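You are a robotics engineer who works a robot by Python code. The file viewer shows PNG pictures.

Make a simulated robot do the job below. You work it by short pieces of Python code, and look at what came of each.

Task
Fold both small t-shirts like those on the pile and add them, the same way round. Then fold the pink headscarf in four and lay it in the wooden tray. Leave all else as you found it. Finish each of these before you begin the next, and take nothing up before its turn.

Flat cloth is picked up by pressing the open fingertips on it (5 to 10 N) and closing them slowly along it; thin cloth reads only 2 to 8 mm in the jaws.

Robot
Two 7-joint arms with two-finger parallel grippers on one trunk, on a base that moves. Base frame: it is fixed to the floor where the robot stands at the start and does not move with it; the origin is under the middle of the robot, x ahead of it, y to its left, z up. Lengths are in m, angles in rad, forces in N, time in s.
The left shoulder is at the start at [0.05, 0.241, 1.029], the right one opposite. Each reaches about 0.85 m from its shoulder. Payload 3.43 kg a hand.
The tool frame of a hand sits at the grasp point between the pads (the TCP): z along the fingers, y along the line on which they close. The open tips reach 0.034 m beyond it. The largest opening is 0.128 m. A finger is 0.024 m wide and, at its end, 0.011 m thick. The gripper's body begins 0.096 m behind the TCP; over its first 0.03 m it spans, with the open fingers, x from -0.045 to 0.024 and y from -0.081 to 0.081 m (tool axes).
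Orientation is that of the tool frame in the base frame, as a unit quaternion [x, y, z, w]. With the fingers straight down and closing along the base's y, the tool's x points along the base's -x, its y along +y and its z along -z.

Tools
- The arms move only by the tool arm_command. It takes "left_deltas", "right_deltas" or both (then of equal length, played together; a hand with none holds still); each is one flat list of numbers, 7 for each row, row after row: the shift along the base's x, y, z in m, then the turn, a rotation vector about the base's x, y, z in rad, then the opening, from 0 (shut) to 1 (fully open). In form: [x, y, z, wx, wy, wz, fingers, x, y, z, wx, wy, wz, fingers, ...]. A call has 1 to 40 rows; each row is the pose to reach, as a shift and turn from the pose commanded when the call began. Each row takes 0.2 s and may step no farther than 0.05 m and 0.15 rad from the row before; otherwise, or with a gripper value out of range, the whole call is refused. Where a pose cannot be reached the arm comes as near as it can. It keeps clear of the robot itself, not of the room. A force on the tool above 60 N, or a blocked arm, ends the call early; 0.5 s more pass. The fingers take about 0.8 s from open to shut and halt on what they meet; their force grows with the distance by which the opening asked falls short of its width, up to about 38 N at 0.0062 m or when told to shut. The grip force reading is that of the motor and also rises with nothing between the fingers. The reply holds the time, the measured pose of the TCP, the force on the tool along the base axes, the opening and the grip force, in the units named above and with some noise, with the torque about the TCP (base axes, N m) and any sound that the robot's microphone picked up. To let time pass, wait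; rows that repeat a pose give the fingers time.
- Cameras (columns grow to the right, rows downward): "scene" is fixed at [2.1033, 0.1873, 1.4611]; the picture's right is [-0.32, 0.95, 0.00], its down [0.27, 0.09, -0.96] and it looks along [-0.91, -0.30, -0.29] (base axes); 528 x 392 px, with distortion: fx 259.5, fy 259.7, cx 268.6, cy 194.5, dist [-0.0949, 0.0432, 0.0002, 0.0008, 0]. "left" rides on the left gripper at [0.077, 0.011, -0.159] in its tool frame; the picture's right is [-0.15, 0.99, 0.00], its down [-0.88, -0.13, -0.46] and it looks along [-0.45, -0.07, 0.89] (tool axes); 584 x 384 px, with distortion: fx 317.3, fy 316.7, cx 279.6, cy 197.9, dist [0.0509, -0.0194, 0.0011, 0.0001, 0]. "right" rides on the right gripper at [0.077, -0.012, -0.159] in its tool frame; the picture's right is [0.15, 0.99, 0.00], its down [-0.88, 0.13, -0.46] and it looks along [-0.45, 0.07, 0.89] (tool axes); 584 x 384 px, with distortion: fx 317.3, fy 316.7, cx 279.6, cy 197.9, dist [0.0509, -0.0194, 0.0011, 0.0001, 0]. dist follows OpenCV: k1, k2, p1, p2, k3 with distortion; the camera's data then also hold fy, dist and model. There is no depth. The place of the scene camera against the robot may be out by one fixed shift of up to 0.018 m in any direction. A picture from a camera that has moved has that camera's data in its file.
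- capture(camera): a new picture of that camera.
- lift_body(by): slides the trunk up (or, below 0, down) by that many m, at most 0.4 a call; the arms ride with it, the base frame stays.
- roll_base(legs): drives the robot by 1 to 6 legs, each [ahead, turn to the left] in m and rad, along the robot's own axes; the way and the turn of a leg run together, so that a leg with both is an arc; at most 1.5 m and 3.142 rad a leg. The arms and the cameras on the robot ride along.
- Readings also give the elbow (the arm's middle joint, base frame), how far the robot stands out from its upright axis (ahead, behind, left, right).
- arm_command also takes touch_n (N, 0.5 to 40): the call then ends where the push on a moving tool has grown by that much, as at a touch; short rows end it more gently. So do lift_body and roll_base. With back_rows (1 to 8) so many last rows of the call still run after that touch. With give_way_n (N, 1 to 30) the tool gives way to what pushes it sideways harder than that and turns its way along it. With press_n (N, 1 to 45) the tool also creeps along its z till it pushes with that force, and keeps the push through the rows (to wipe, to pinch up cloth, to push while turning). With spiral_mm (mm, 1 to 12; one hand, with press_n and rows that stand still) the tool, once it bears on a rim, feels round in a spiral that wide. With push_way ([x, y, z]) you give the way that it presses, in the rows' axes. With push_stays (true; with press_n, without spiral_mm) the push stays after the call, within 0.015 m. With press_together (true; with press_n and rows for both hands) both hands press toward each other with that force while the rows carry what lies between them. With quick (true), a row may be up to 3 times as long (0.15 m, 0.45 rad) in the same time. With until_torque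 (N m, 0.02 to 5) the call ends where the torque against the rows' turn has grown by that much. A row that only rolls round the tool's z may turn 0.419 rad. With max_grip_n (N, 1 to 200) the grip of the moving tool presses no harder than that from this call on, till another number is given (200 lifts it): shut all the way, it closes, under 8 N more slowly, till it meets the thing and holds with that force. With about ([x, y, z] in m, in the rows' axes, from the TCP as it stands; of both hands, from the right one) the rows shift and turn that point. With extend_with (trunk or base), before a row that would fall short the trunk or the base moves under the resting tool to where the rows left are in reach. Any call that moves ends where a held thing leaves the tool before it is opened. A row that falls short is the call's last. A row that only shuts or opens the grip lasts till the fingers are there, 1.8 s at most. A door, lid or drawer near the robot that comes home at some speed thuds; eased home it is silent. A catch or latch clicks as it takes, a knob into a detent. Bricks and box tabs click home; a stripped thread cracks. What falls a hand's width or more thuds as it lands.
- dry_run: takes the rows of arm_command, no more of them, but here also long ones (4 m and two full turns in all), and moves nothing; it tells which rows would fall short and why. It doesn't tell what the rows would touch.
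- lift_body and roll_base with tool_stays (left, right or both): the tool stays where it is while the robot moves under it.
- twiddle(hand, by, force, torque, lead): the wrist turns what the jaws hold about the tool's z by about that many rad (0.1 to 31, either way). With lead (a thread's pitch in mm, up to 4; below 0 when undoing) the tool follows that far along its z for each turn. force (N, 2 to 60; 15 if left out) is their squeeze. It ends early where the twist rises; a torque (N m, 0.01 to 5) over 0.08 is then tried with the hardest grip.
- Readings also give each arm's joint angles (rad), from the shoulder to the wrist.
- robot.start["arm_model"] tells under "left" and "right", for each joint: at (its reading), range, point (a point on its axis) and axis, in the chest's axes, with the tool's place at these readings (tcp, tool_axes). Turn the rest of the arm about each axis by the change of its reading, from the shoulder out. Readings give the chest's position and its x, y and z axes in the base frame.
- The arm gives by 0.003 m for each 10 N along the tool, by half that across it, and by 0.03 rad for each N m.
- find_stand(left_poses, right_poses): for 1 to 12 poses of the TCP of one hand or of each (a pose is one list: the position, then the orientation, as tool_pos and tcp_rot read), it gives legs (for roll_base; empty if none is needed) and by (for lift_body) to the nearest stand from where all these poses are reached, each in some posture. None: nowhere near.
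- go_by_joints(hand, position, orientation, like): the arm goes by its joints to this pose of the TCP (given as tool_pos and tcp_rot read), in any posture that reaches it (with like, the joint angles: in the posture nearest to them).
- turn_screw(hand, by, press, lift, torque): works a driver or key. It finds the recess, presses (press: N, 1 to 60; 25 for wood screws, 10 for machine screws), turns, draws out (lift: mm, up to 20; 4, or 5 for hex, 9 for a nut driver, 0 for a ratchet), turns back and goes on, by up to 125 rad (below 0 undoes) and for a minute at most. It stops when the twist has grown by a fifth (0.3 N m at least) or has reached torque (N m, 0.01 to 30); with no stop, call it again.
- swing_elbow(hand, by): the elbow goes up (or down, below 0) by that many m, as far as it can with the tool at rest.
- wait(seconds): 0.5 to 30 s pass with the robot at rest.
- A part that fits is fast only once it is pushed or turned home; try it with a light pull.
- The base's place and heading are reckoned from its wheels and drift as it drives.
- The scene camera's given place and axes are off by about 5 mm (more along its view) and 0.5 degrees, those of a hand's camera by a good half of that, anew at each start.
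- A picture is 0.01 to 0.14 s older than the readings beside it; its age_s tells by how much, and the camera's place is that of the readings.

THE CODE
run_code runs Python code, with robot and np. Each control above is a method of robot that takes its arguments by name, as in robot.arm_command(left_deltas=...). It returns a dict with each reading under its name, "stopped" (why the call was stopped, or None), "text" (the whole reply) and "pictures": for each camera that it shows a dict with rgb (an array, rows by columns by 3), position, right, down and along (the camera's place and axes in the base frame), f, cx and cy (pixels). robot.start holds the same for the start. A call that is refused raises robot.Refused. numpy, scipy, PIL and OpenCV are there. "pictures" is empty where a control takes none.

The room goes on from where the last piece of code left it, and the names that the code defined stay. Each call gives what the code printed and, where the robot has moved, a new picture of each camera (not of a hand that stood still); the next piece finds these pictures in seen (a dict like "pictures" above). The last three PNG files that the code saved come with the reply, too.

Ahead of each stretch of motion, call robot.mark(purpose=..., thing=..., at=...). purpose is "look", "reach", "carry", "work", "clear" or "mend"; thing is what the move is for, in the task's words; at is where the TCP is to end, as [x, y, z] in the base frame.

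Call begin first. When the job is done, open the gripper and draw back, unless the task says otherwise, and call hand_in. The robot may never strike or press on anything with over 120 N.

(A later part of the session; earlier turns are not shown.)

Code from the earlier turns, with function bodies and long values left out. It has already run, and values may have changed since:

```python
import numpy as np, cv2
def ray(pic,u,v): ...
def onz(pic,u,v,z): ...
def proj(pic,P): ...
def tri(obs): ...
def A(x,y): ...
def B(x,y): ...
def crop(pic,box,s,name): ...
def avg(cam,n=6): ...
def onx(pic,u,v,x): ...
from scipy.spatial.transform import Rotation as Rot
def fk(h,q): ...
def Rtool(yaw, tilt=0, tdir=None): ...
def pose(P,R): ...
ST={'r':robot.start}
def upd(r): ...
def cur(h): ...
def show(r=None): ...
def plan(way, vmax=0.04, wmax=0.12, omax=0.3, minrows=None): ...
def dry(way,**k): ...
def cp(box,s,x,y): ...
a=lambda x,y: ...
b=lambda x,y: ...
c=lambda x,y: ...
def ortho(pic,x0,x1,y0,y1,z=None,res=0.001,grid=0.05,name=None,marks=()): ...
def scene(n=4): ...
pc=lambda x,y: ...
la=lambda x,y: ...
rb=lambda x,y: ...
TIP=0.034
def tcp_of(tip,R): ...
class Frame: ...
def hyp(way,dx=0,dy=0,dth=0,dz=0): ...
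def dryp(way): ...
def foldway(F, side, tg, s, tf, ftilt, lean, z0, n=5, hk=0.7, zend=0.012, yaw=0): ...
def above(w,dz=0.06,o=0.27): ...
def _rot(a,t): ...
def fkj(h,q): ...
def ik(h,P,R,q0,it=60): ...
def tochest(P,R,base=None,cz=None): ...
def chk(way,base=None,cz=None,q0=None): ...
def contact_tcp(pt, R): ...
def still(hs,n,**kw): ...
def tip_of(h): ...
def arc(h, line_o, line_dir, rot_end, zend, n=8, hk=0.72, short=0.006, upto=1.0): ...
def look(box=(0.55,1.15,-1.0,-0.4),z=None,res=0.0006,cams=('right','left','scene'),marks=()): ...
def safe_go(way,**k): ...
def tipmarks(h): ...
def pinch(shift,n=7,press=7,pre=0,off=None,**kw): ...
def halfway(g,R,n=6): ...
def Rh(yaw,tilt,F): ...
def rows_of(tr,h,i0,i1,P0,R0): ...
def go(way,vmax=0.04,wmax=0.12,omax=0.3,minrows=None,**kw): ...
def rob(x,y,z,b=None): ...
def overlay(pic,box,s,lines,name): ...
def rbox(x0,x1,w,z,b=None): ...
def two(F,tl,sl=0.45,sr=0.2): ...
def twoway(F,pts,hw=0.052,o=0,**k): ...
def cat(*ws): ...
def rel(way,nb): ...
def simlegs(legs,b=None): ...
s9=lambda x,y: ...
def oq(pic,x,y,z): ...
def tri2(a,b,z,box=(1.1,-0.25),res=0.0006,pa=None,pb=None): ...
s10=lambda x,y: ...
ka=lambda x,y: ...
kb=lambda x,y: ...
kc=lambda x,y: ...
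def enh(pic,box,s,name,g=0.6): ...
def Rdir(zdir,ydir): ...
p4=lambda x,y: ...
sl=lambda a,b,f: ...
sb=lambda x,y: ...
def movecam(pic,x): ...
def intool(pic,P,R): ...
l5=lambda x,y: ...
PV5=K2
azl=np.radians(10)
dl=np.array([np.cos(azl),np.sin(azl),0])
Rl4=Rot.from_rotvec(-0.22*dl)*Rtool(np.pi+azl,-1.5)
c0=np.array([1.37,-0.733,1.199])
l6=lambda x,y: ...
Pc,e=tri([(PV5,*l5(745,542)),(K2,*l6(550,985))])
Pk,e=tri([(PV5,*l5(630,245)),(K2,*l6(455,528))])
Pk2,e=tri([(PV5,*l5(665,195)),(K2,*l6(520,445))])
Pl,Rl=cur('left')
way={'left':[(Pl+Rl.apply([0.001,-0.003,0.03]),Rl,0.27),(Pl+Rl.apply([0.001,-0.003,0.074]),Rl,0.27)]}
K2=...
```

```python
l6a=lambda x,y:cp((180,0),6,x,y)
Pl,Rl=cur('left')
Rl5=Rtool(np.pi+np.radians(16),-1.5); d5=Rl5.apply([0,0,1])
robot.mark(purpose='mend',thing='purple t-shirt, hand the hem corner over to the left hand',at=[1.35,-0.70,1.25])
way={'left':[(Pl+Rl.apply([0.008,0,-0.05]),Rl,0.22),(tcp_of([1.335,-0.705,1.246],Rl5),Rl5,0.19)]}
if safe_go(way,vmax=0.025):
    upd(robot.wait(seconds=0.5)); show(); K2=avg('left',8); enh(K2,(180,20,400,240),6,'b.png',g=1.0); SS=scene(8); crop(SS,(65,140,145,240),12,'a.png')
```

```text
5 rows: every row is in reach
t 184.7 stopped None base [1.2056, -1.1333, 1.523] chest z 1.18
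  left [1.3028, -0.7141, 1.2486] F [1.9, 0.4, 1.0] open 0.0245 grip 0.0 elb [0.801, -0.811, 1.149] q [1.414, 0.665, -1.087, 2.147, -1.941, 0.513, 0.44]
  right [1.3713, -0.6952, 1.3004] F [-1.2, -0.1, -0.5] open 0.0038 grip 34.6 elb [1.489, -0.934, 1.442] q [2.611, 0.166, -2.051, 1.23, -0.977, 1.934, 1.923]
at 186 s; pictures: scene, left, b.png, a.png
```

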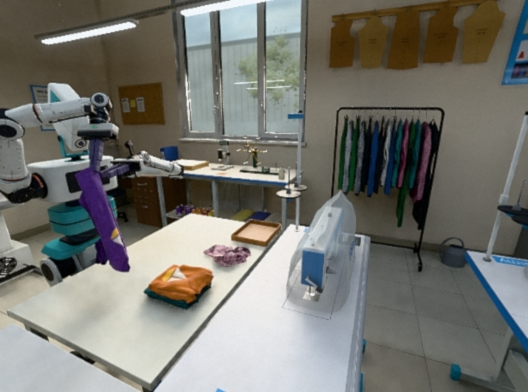

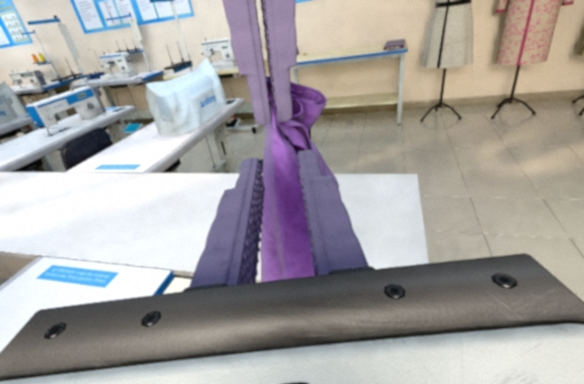

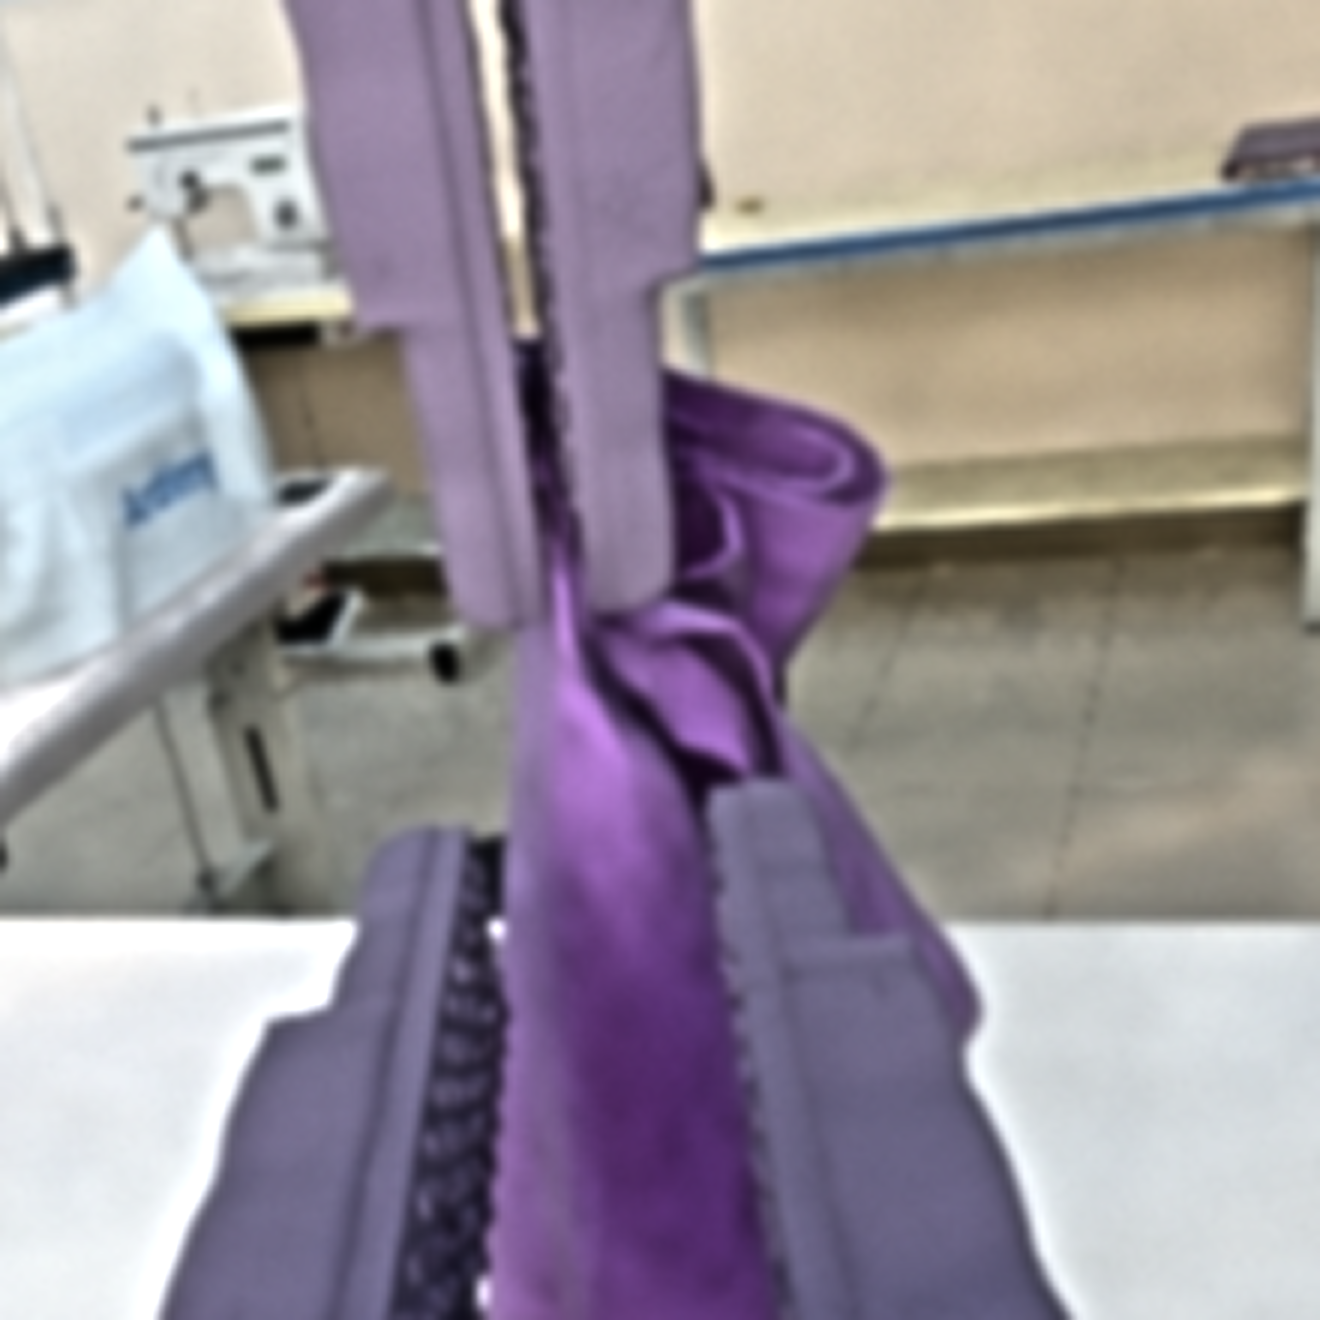

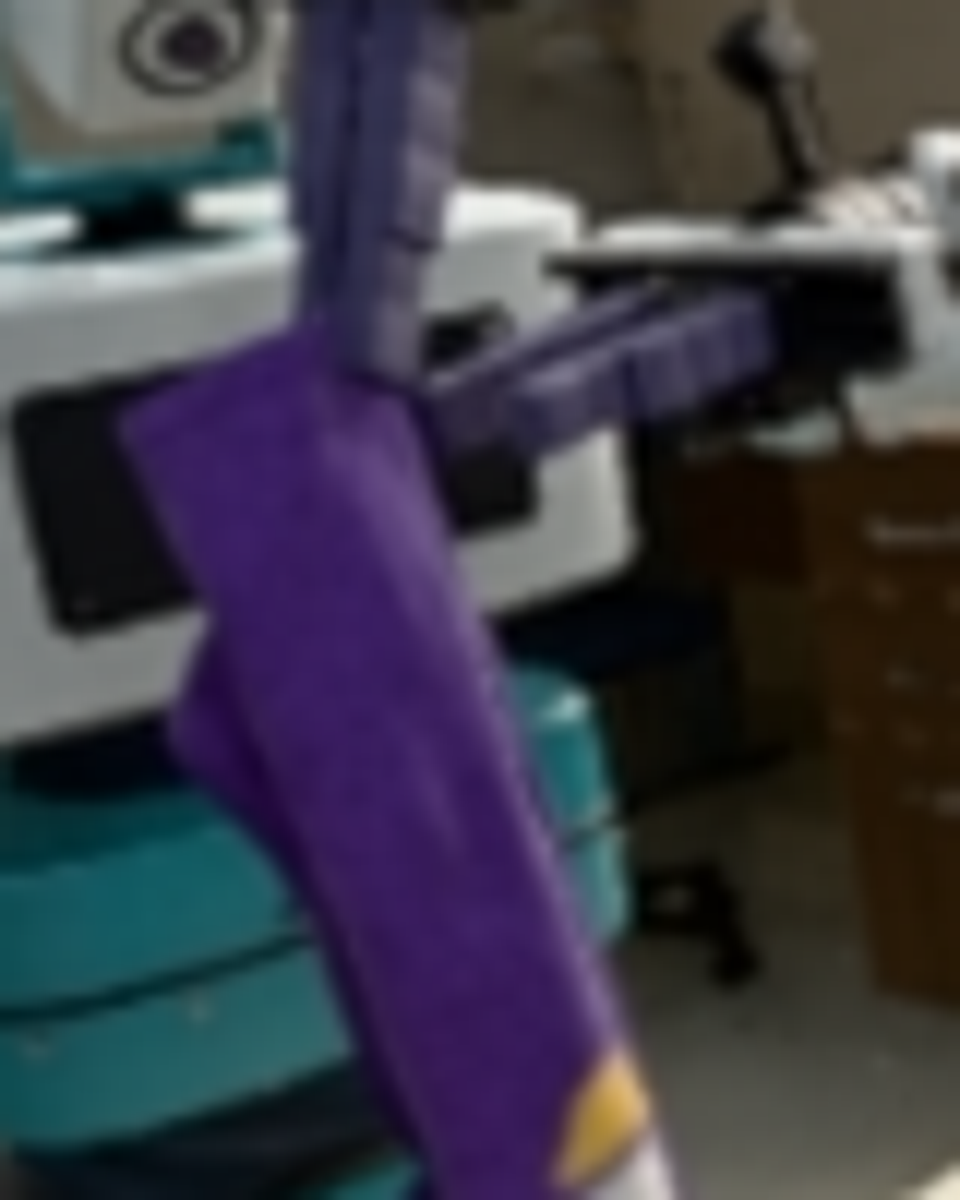

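```python
Pl,Rl=cur('left'); Pr,Rr=cur('right')
n=Rr.apply([0,1,0]); 
for (x,y) in ((566,640),(575,720)):
    o,d=ray(K2,*cp((180,20),6,x,y)); print('jaw plane',o+d*((Pr-o)@n)/(d@n))
print(tri([(PV5,*l5(512,135)),(K2,*cp((180,20),6,567,650))]))
print('right tip rear corner',Pr+Rr.apply([-0.012,0,TIP]),Rl.inv().apply(Pr+Rr.apply([-0.012,0,TIP])-tip_of('left')))
s12=lambda x,y:cp((65,140),12,x,y)
for (x,y) in ((412,400),(440,490)):
    o,d=ray(SS,*s12(x,y)); P=o+d*((Pr-o)@n)/(d@n); print('scene silhouette',P,Rl.inv().apply(P-tip_of('left')))
```

```text
jaw plane [ 1.3941 -0.686   1.2562]
jaw plane [ 1.4042 -0.6819  1.2409]
(array([ 1.3718, -0.6935,  1.2627]), [array([ 0.1, -0. ]), array([-0.1,  0. ])])
right tip rear corner [ 1.3748 -0.6937  1.2645] [0.0212 0.     0.0395]
scene silhouette [ 1.3714 -0.6951  1.2613] [0.0177 0.0004 0.0361]
scene silhouette [ 1.366  -0.6971  1.2309] [-0.013   0.001   0.0325]
at 186 s; pictures: none, as the robot has not moved
```

```python
P1=Pl+Rl.apply([0.001,0.0,0.054])
way={'left':[(P1,Rl,0.19)]}
go(way,vmax=0.015); K2=avg('left',6); enh(K2,(180,20,400,240),6,'a.png',g=1.0)
go({'left':[(cur('left')[0],Rl,0.0),(cur('left')[0],Rl,0.0)]},minrows=[3,2]); show(); K2=avg('left',6); enh(K2,(180,20,400,240),6,'b.png',g=1.0)
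```

```text
t 195.1 stopped None base [1.2056, -1.1333, 1.523] chest z 1.1784
  left [1.3543, -0.699, 1.2456] F [0.6, 3.2, -0.5] open 0.0066 grip 6.3 elb [0.852, -0.786, 1.146] q [1.426, 0.482, -1.124, 2.016, -2.073, 0.538, 0.501]
  right [1.3714, -0.6955, 1.3005] F [-0.7, -1.7, 0.8] open 0.0038 grip 33.6 elb [1.488, -0.934, 1.44] q [2.611, 0.164, -2.051, 1.222, -0.977, 1.939, 1.918]
at 195 s; pictures: scene, left, a.png, b.png
```

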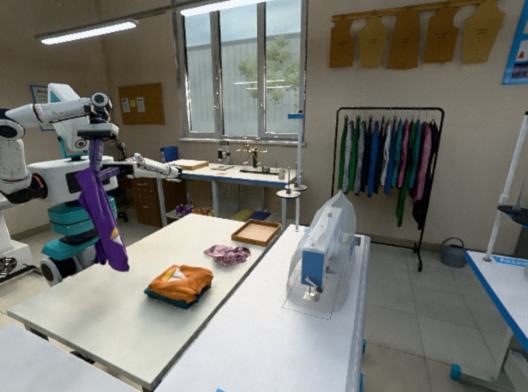

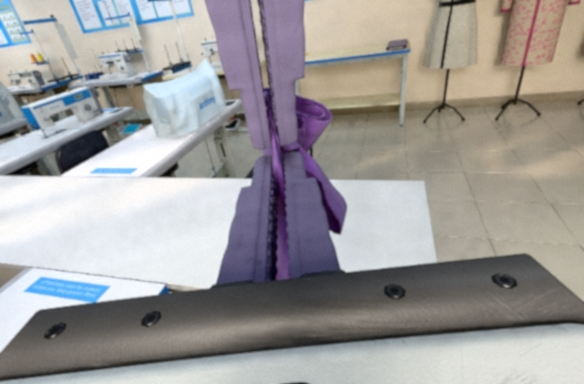

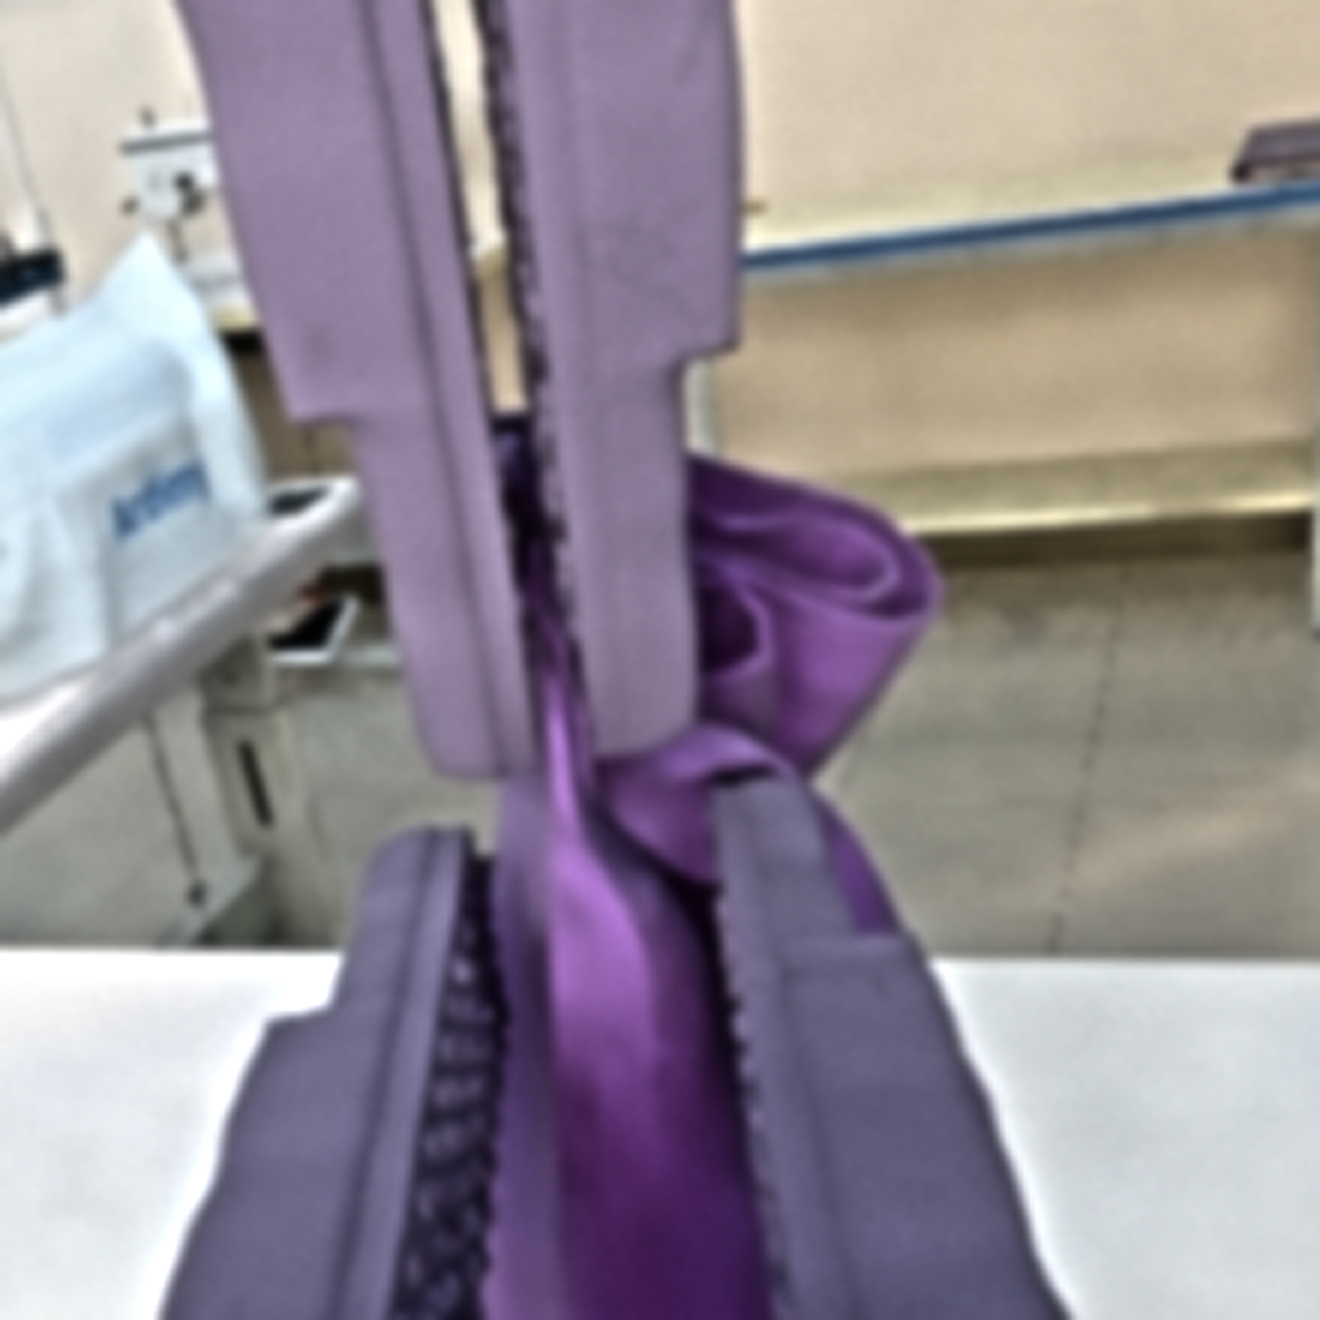

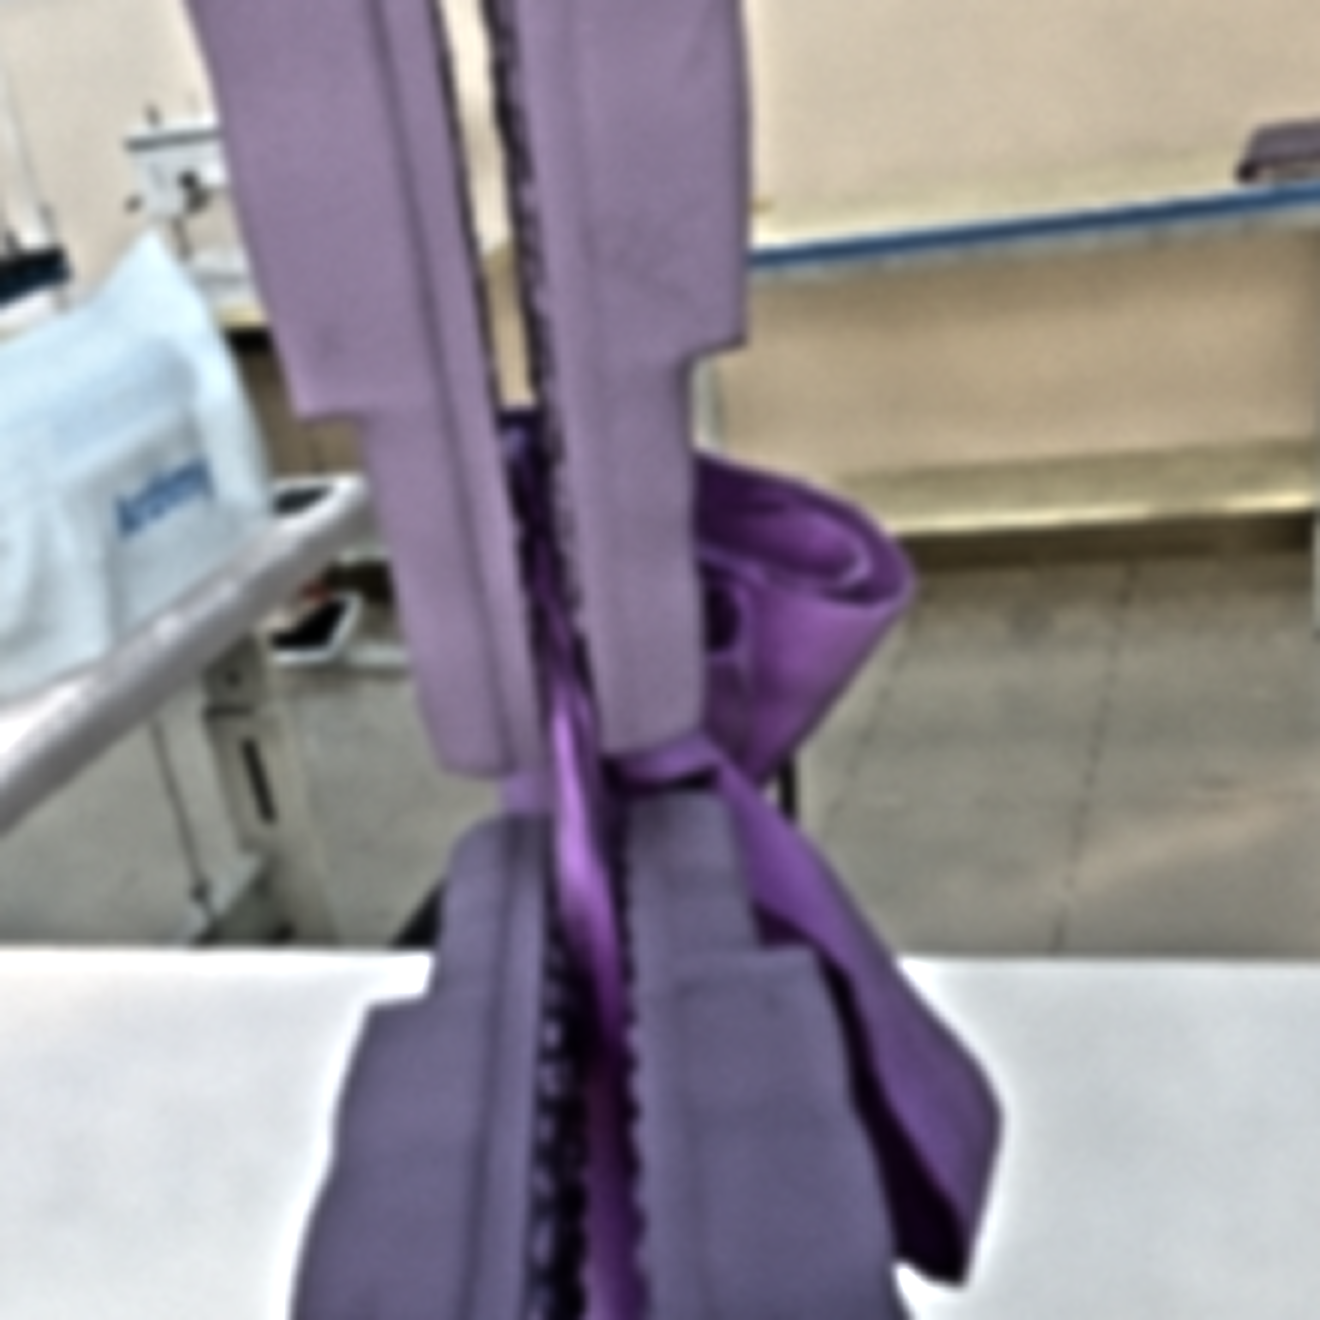

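```python
still(['left'],2); print(ST['r']['left_opening'],ST['r']['left_grip_force'])
Pr,Rr=cur('right')
Rr4=Rtool(np.radians(-110),-0.6)
way={'right':[(Pr,Rr,0.2),(Pr+Rr.apply([0,0,-0.05]),Rr,0.3),(tcp_of([1.45,-0.74,1.33],Rr4),Rr4,0.4)]}
if safe_go(way,minrows=[3,2,1]):
    show(); K2=avg('left',4); enh(K2,(180,20,400,240),6,'b.png',g=1.0); SS=scene(8); crop(SS,(55,150,155,300),8,'a.png')
```

```text
0.0066 6.4
13 rows: every row is in reach
t 199.7 stopped None base [1.2056, -1.1333, 1.523] chest z 1.179
  left [1.3546, -0.6992, 1.2454] F [0.5, 1.8, 0.8] open 0.0066 grip 5.9 elb [0.852, -0.786, 1.146] q [1.426, 0.483, -1.126, 2.016, -2.07, 0.536, 0.497]
  right [1.4433, -0.7579, 1.3579] F [-2.0, 1.0, 0.3] open 0.0493 grip 0.1 elb [1.629, -1.024, 1.42] q [2.836, 0.67, -1.847, 1.703, -1.131, 1.81, 1.216]
at 200 s; pictures: scene, right, b.png, a.png
```

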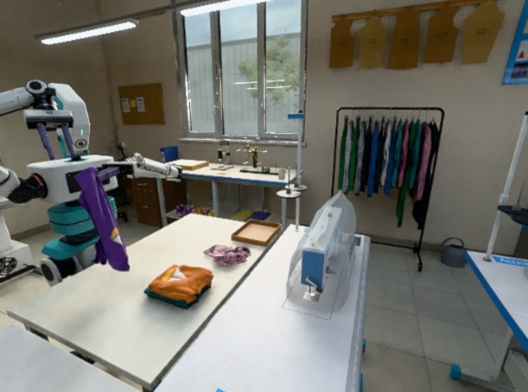

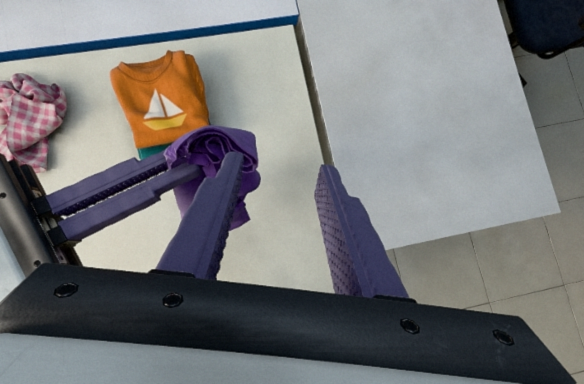

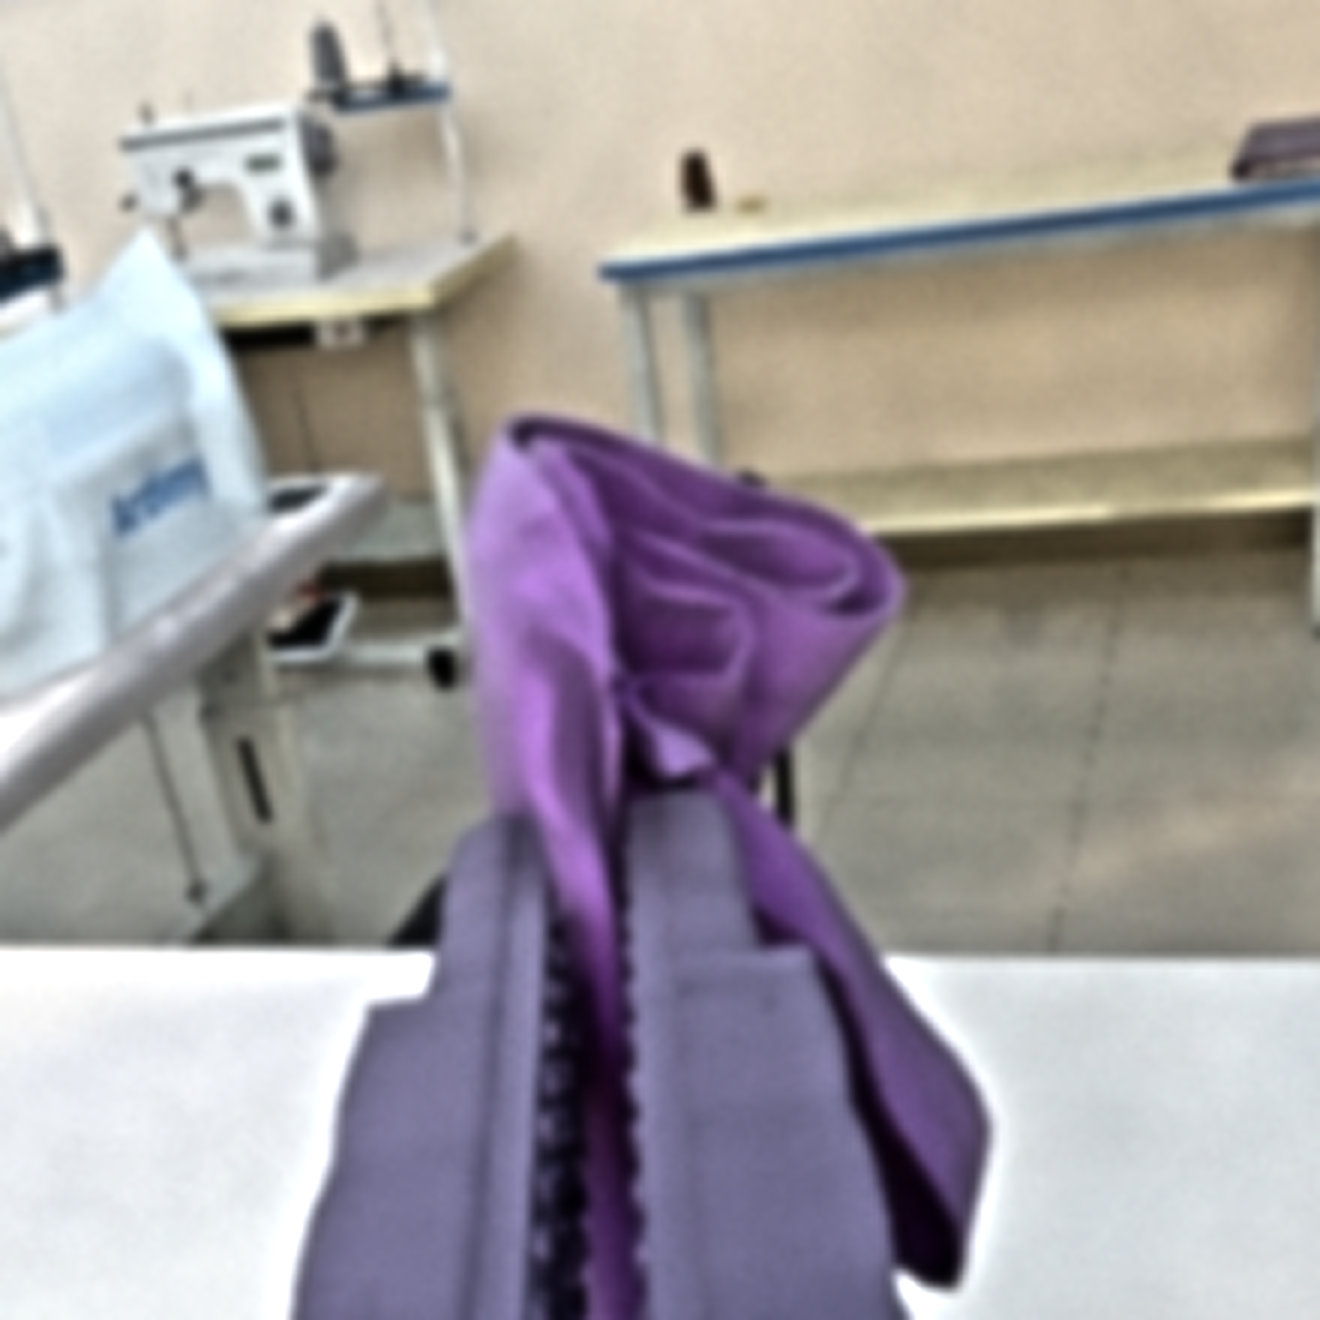

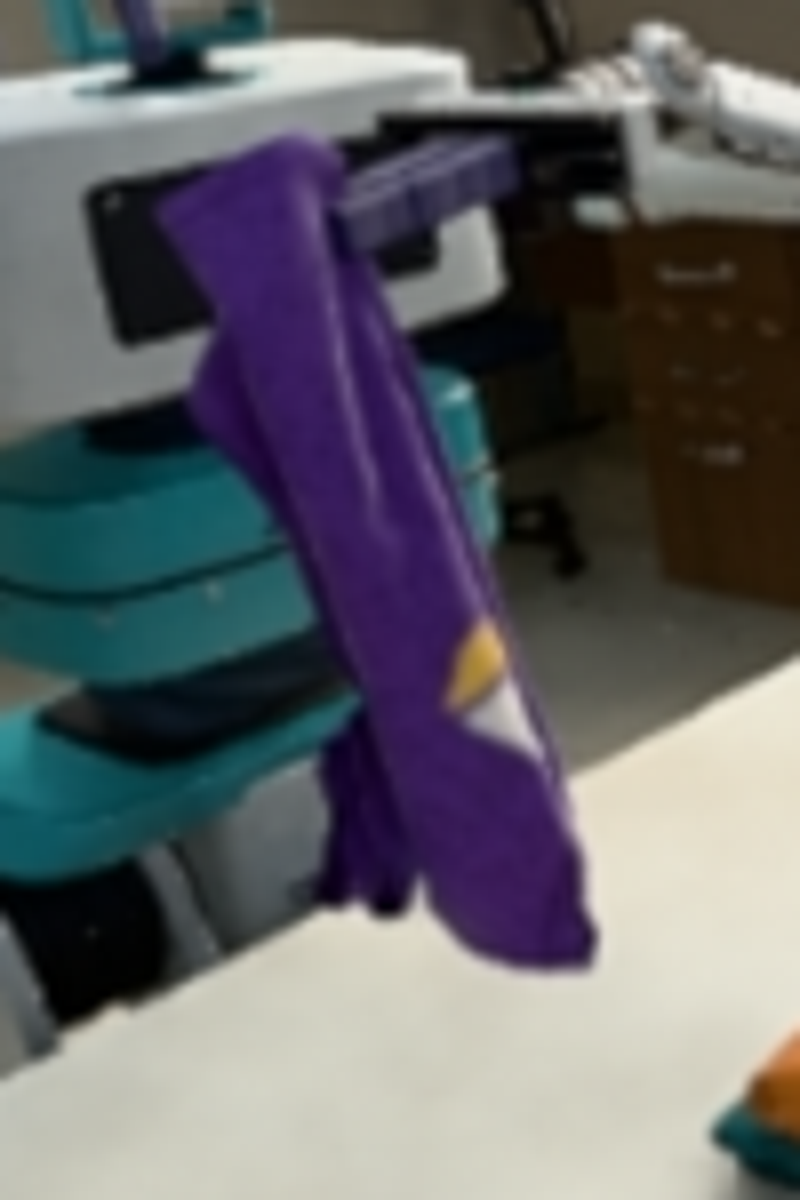

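```python
K1=avg('right',14); enh(K1,(150,110,280,240),10,'a.png',g=0.5)
```

```text
at 200 s; pictures: a.png
```

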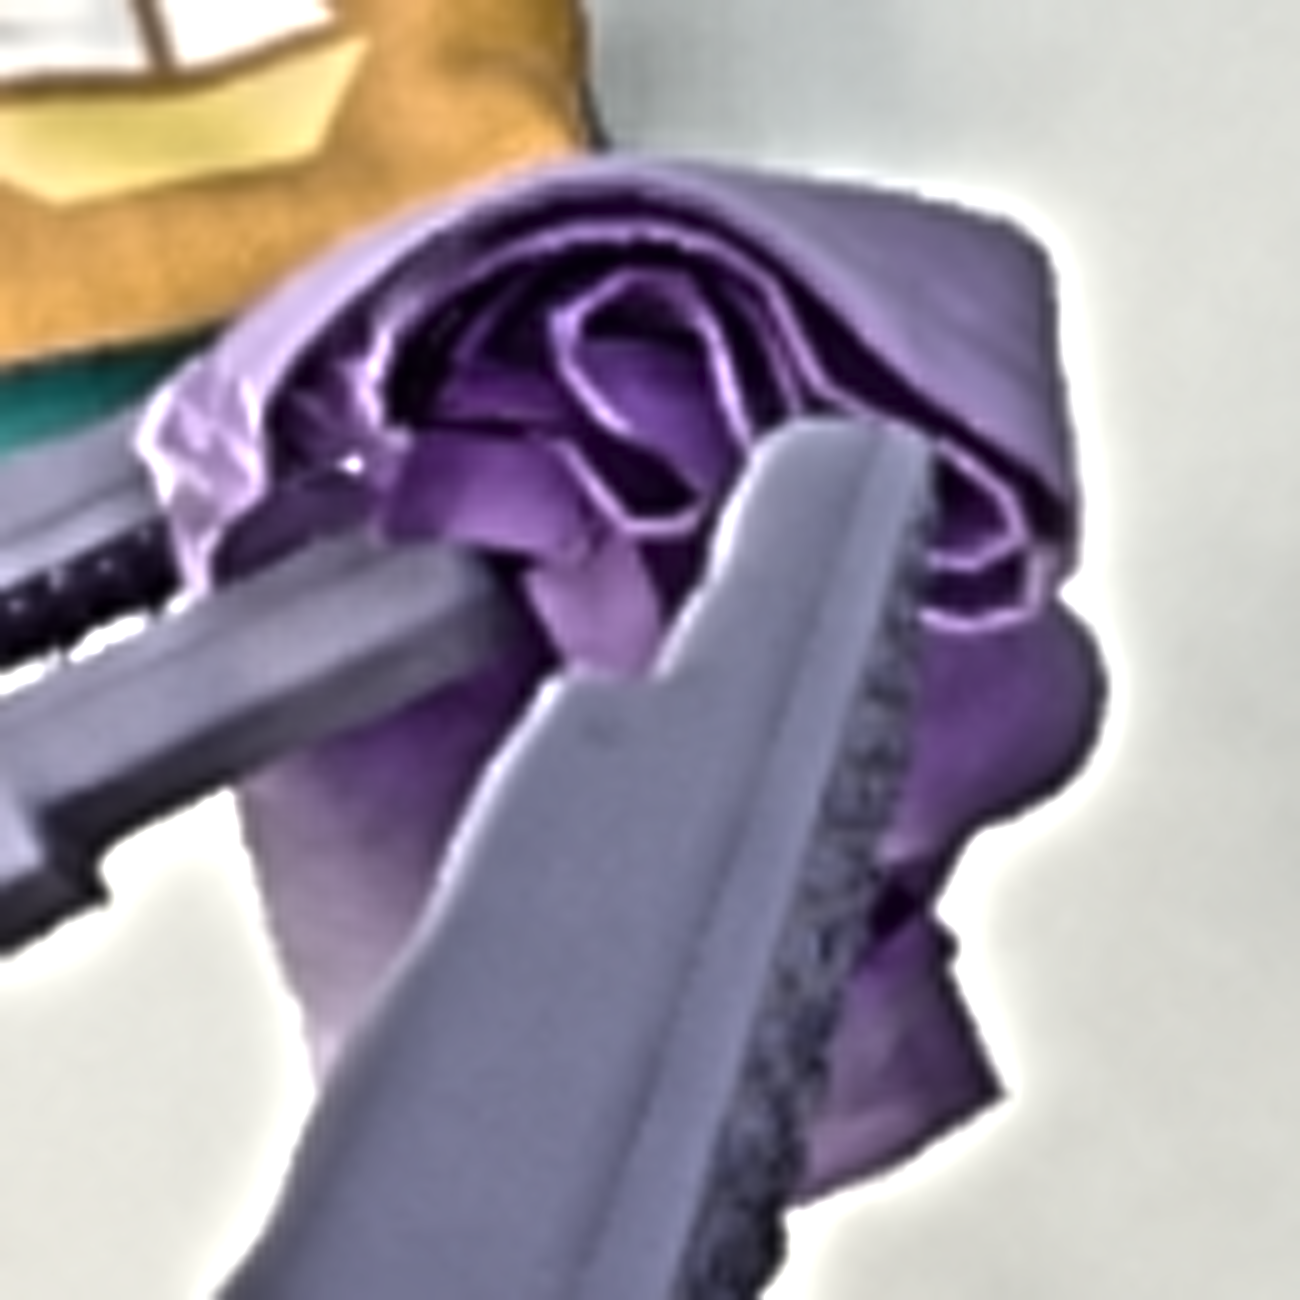

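```python
SS=scene(10); K2=avg('left',4)
ap,e=tri([(SS,*cp((55,150),8,190,400)),(K1,*cp((150,110),10,1110,700))]); print(ap,e)
Rr5=Rtool(np.radians(-12),-1.3); d5=Rr5.apply([0,0,1]); print(d5)
Pr,Rr=cur('right'); Rm=sl(Rr,Rr5,0.5)
way={'right':[(tcp_of([1.55,-0.77,1.28],Rm),Rm,0.4),(tcp_of(ap-0.06*d5,Rr5),Rr5,0.4)]}
chk(way)
robot.mark(purpose='reach',thing='purple t-shirt, side seam at the second hem corner',at=list(map(float,ap)))
PV6=K1
if safe_go(way):
    show(); K1=avg('right',8); enh(K1,(180,20,400,240),6,'b.png',g=0.6); SS=scene(8); crop(SS,(45,150,145,260),10,'a.png')
```

```text
[ 1.4503 -0.7184  1.1777] [array([ 0.8, -0.1]), array([2.1, 0.7])]
[-0.9425  0.2003 -0.2675]
0  r e=0.000 mg=0.35(j1) q=[ 2.6  1.6 -1.6  2.  -1.   1.5  0.2]
1  r e=0.000 mg=0.43(j3) q=[ 2.4  1.5 -2.1  1.6 -0.3  1.4 -1.3]
16 rows: every row is in reach
t 204.3 stopped None base [1.2056, -1.1333, 1.523] chest z 1.1792
  left [1.3545, -0.6994, 1.2455] F [0.4, 0.7, 0.9] open 0.0066 grip 6.3 elb [0.852, -0.786, 1.146] q [1.424, 0.482, -1.126, 2.016, -2.072, 0.534, 0.497]
  right [1.5394, -0.7372, 1.2026] F [-1.9, 0.4, -1.8] open 0.0493 grip 0.2 elb [1.7571, -1.077, 1.195] q [2.187, 1.51, -1.946, 1.613, -0.288, 1.389, -1.265]
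at 205 s; pictures: scene, right, b.png, a.png
```

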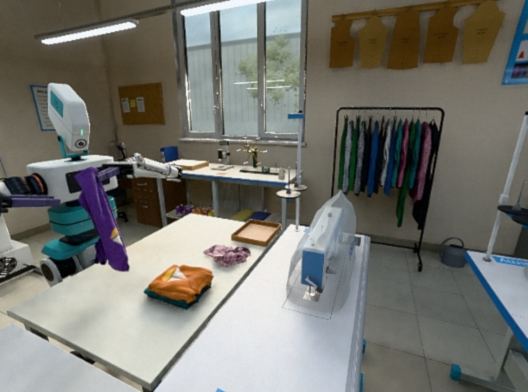

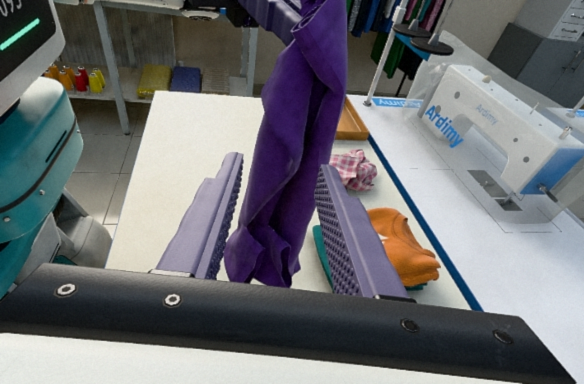

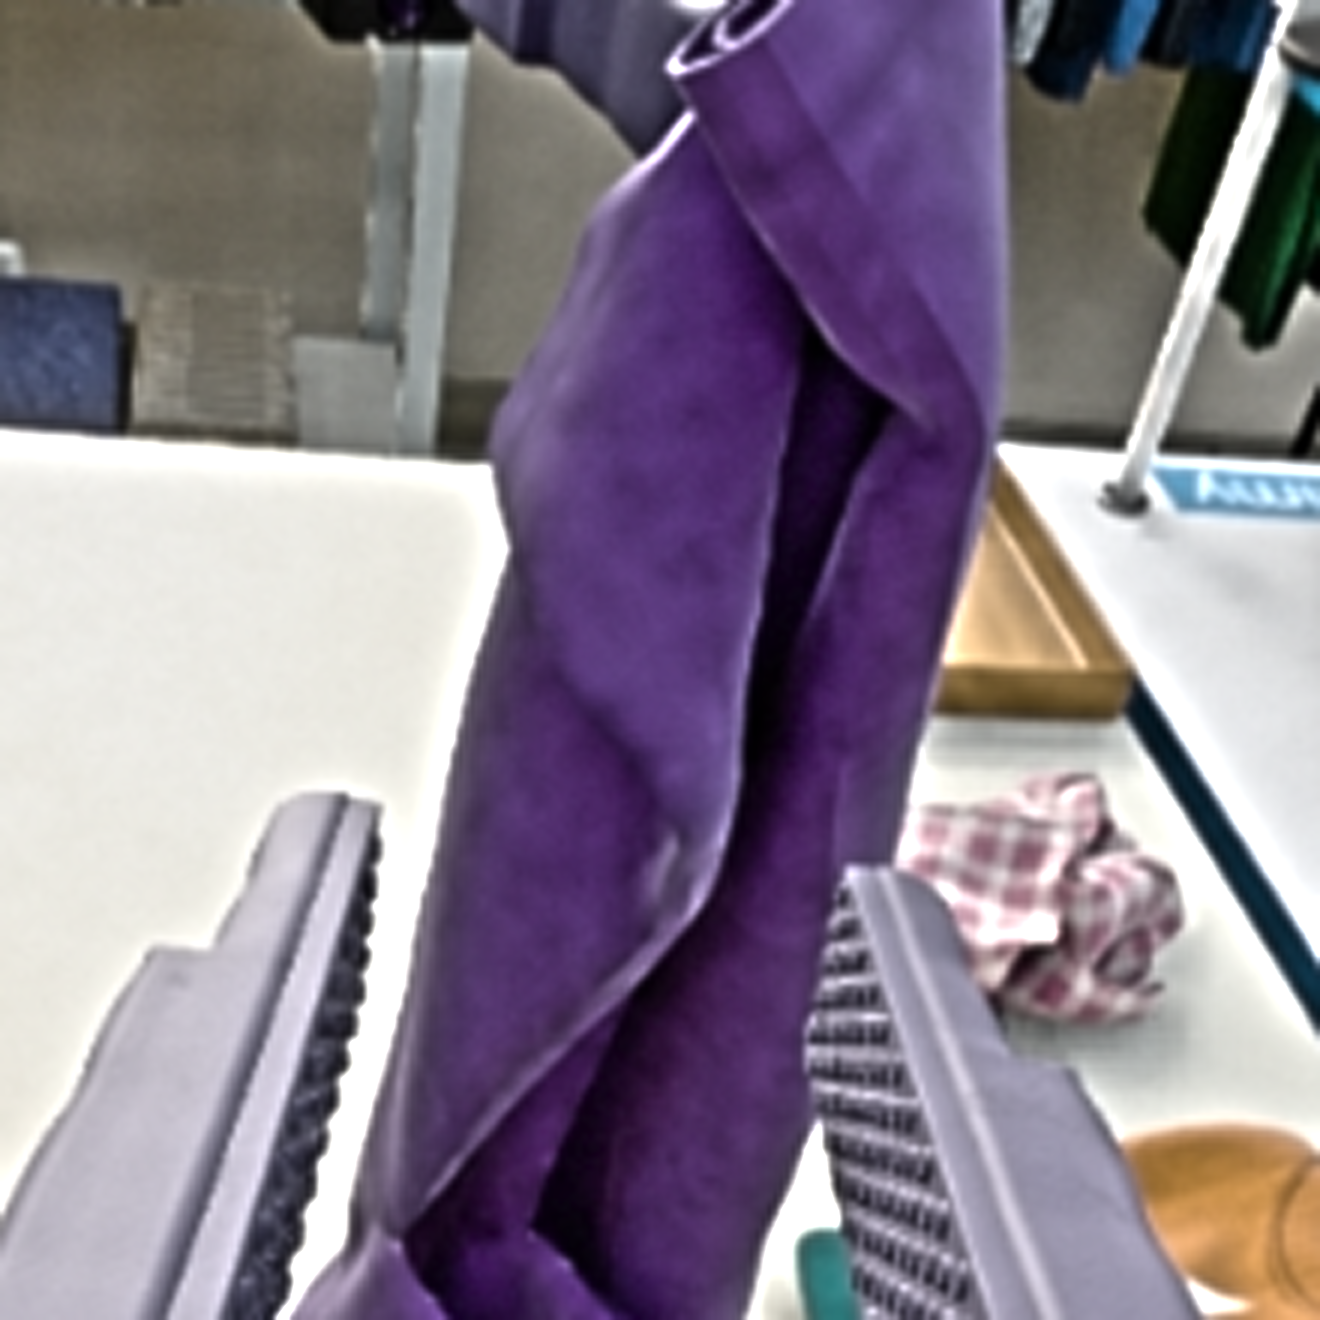

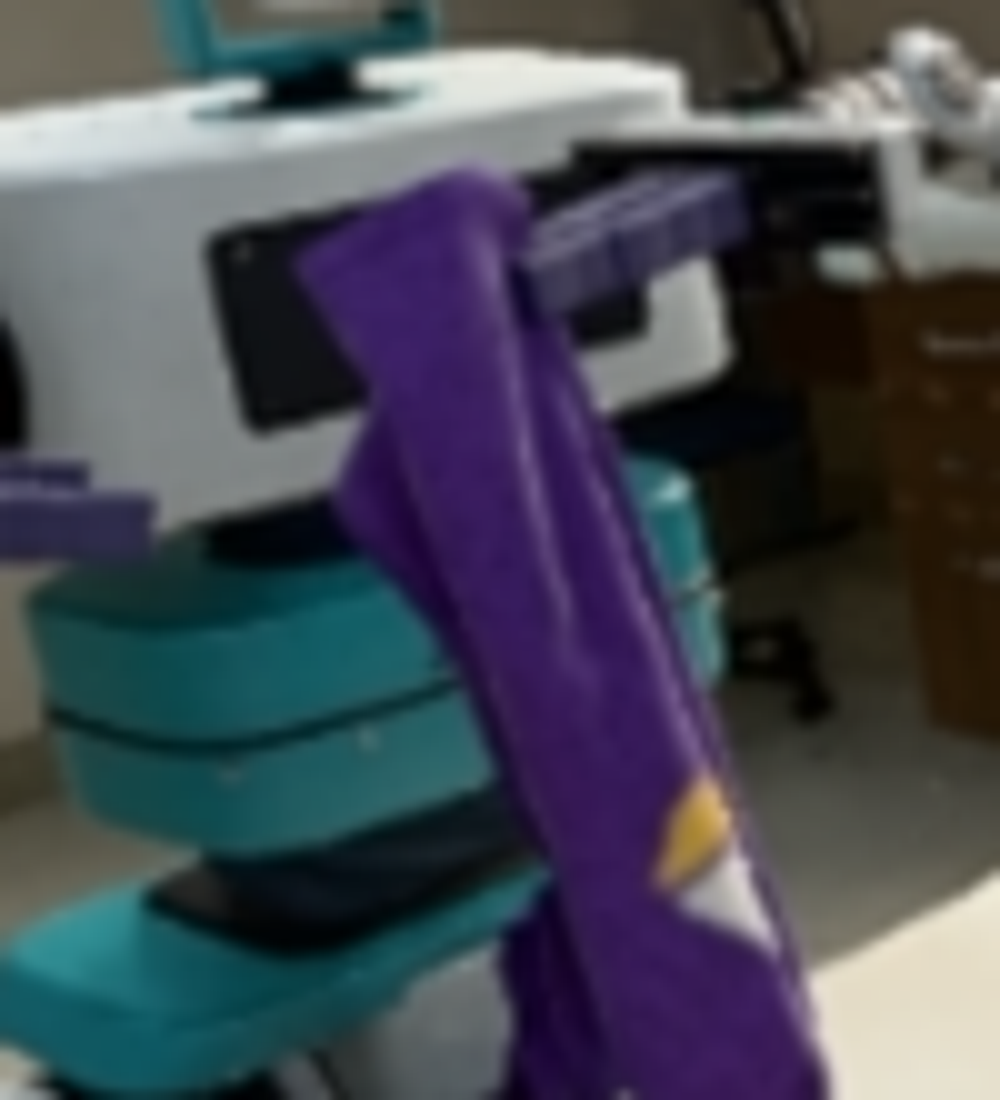

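```python
ap,e=tri([(SS,*cp((45,150),10,332,500)),(K1,*cp((180,20),6,700,870)),(PV6,*cp((150,110),10,1110,700))]); print(ap,e)
Pr,Rr=cur('right'); v=Rr.inv().apply(ap-tip_of('right')); print(v)
for (x,y) in ((745,760),(830,760),(600,720)):
    o,d=ray(K1,*cp((180,20),6,x,y)); P=o+d*((ap-0.02*np.array([1,0,0]))[0]-o[0])/d[0]; print(Rr.inv().apply(P-tip_of('right')))
```

```text
[ 1.4572 -0.7115  1.1715] [array([1.1, 2.2]), array([ -8.8, -12.7]), array([ 6.4, -5.3])]
[-0.0066  0.0079  0.057 ]
[-0.0075  0.0235  0.082 ]
[-0.0065  0.0366  0.0846]
[-0.0027  0.0007  0.0756]
at 205 s; pictures: none, as the robot has not moved
```

```python
f=lambda P:(proj(K1,P)[0]+.5-[180,20])*6
print(f([1.4503,-0.7184,1.1777]))
for (x,y) in ((700,870),(700,800),(680,740)):
    P,e=tri([(SS,*cp((45,150),10,335,505)),(K1,*cp((180,20),6,x,y))]); print(P,e,Rr.inv().apply(P-tip_of('right')),(proj(PV6,P)[0]+.5-[150,110])*10)
print('corner',f([1.385,-0.745,1.185]))
```

```text
[596.389  727.1111]
[ 1.4669 -0.7056  1.1748] [array([-0.9,  1.8]), array([ 1.2, -8.8])] [-0.0057  0.0156  0.0481] [1246.4227  575.0819]
[ 1.4635 -0.7062  1.1782] [array([-0.3,  0.7]), array([ 0.4, -3.1])] [-0.0016  0.0144  0.0503] [1220.4705  579.506 ]
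[ 1.4595 -0.709   1.1804] [array([ 0.1, -0.3]), array([-0.2,  1.7])] [0.0015 0.0108 0.0529] [1193.1512  606.2107]
corner [364.6481 445.9066]
at 205 s; pictures: none, as the robot has not moved
```

```python
P1=Pr+Rr.apply([0,0.011,0.077])
go({'right':[(Pr+Rr.apply([0,0.011,0.035]),Rr,0.25),(P1,Rr,0.25)]},vmax=0.016); K1=avg('right',3); enh(K1,(180,20,400,240),6,'a.png',g=0.6)
P1=cur('right')[0]
go({'right':[(P1,Rr,0.0),(P1,Rr,0.0)]},minrows=[3,2]); show(); K1=avg('right',3); enh(K1,(180,20,400,240),6,'b.png',g=0.6)
```

```text
t 207.5 stopped None base [1.2056, -1.1333, 1.523] chest z 1.1791
  left [1.3545, -0.6994, 1.2455] F [0.4, 1.3, 1.1] open 0.0066 grip 5.5 elb [0.852, -0.786, 1.146] q [1.424, 0.483, -1.126, 2.016, -2.072, 0.534, 0.497]
  right [1.4686, -0.7109, 1.1818] F [-0.4, 0.6, -2.7] open 0.0042 grip 11.4 elb [1.753, -1.05, 1.213] q [2.208, 1.403, -2.075, 1.747, -0.241, 1.141, -1.318]
at 208 s; pictures: scene, right, a.png, b.png
```

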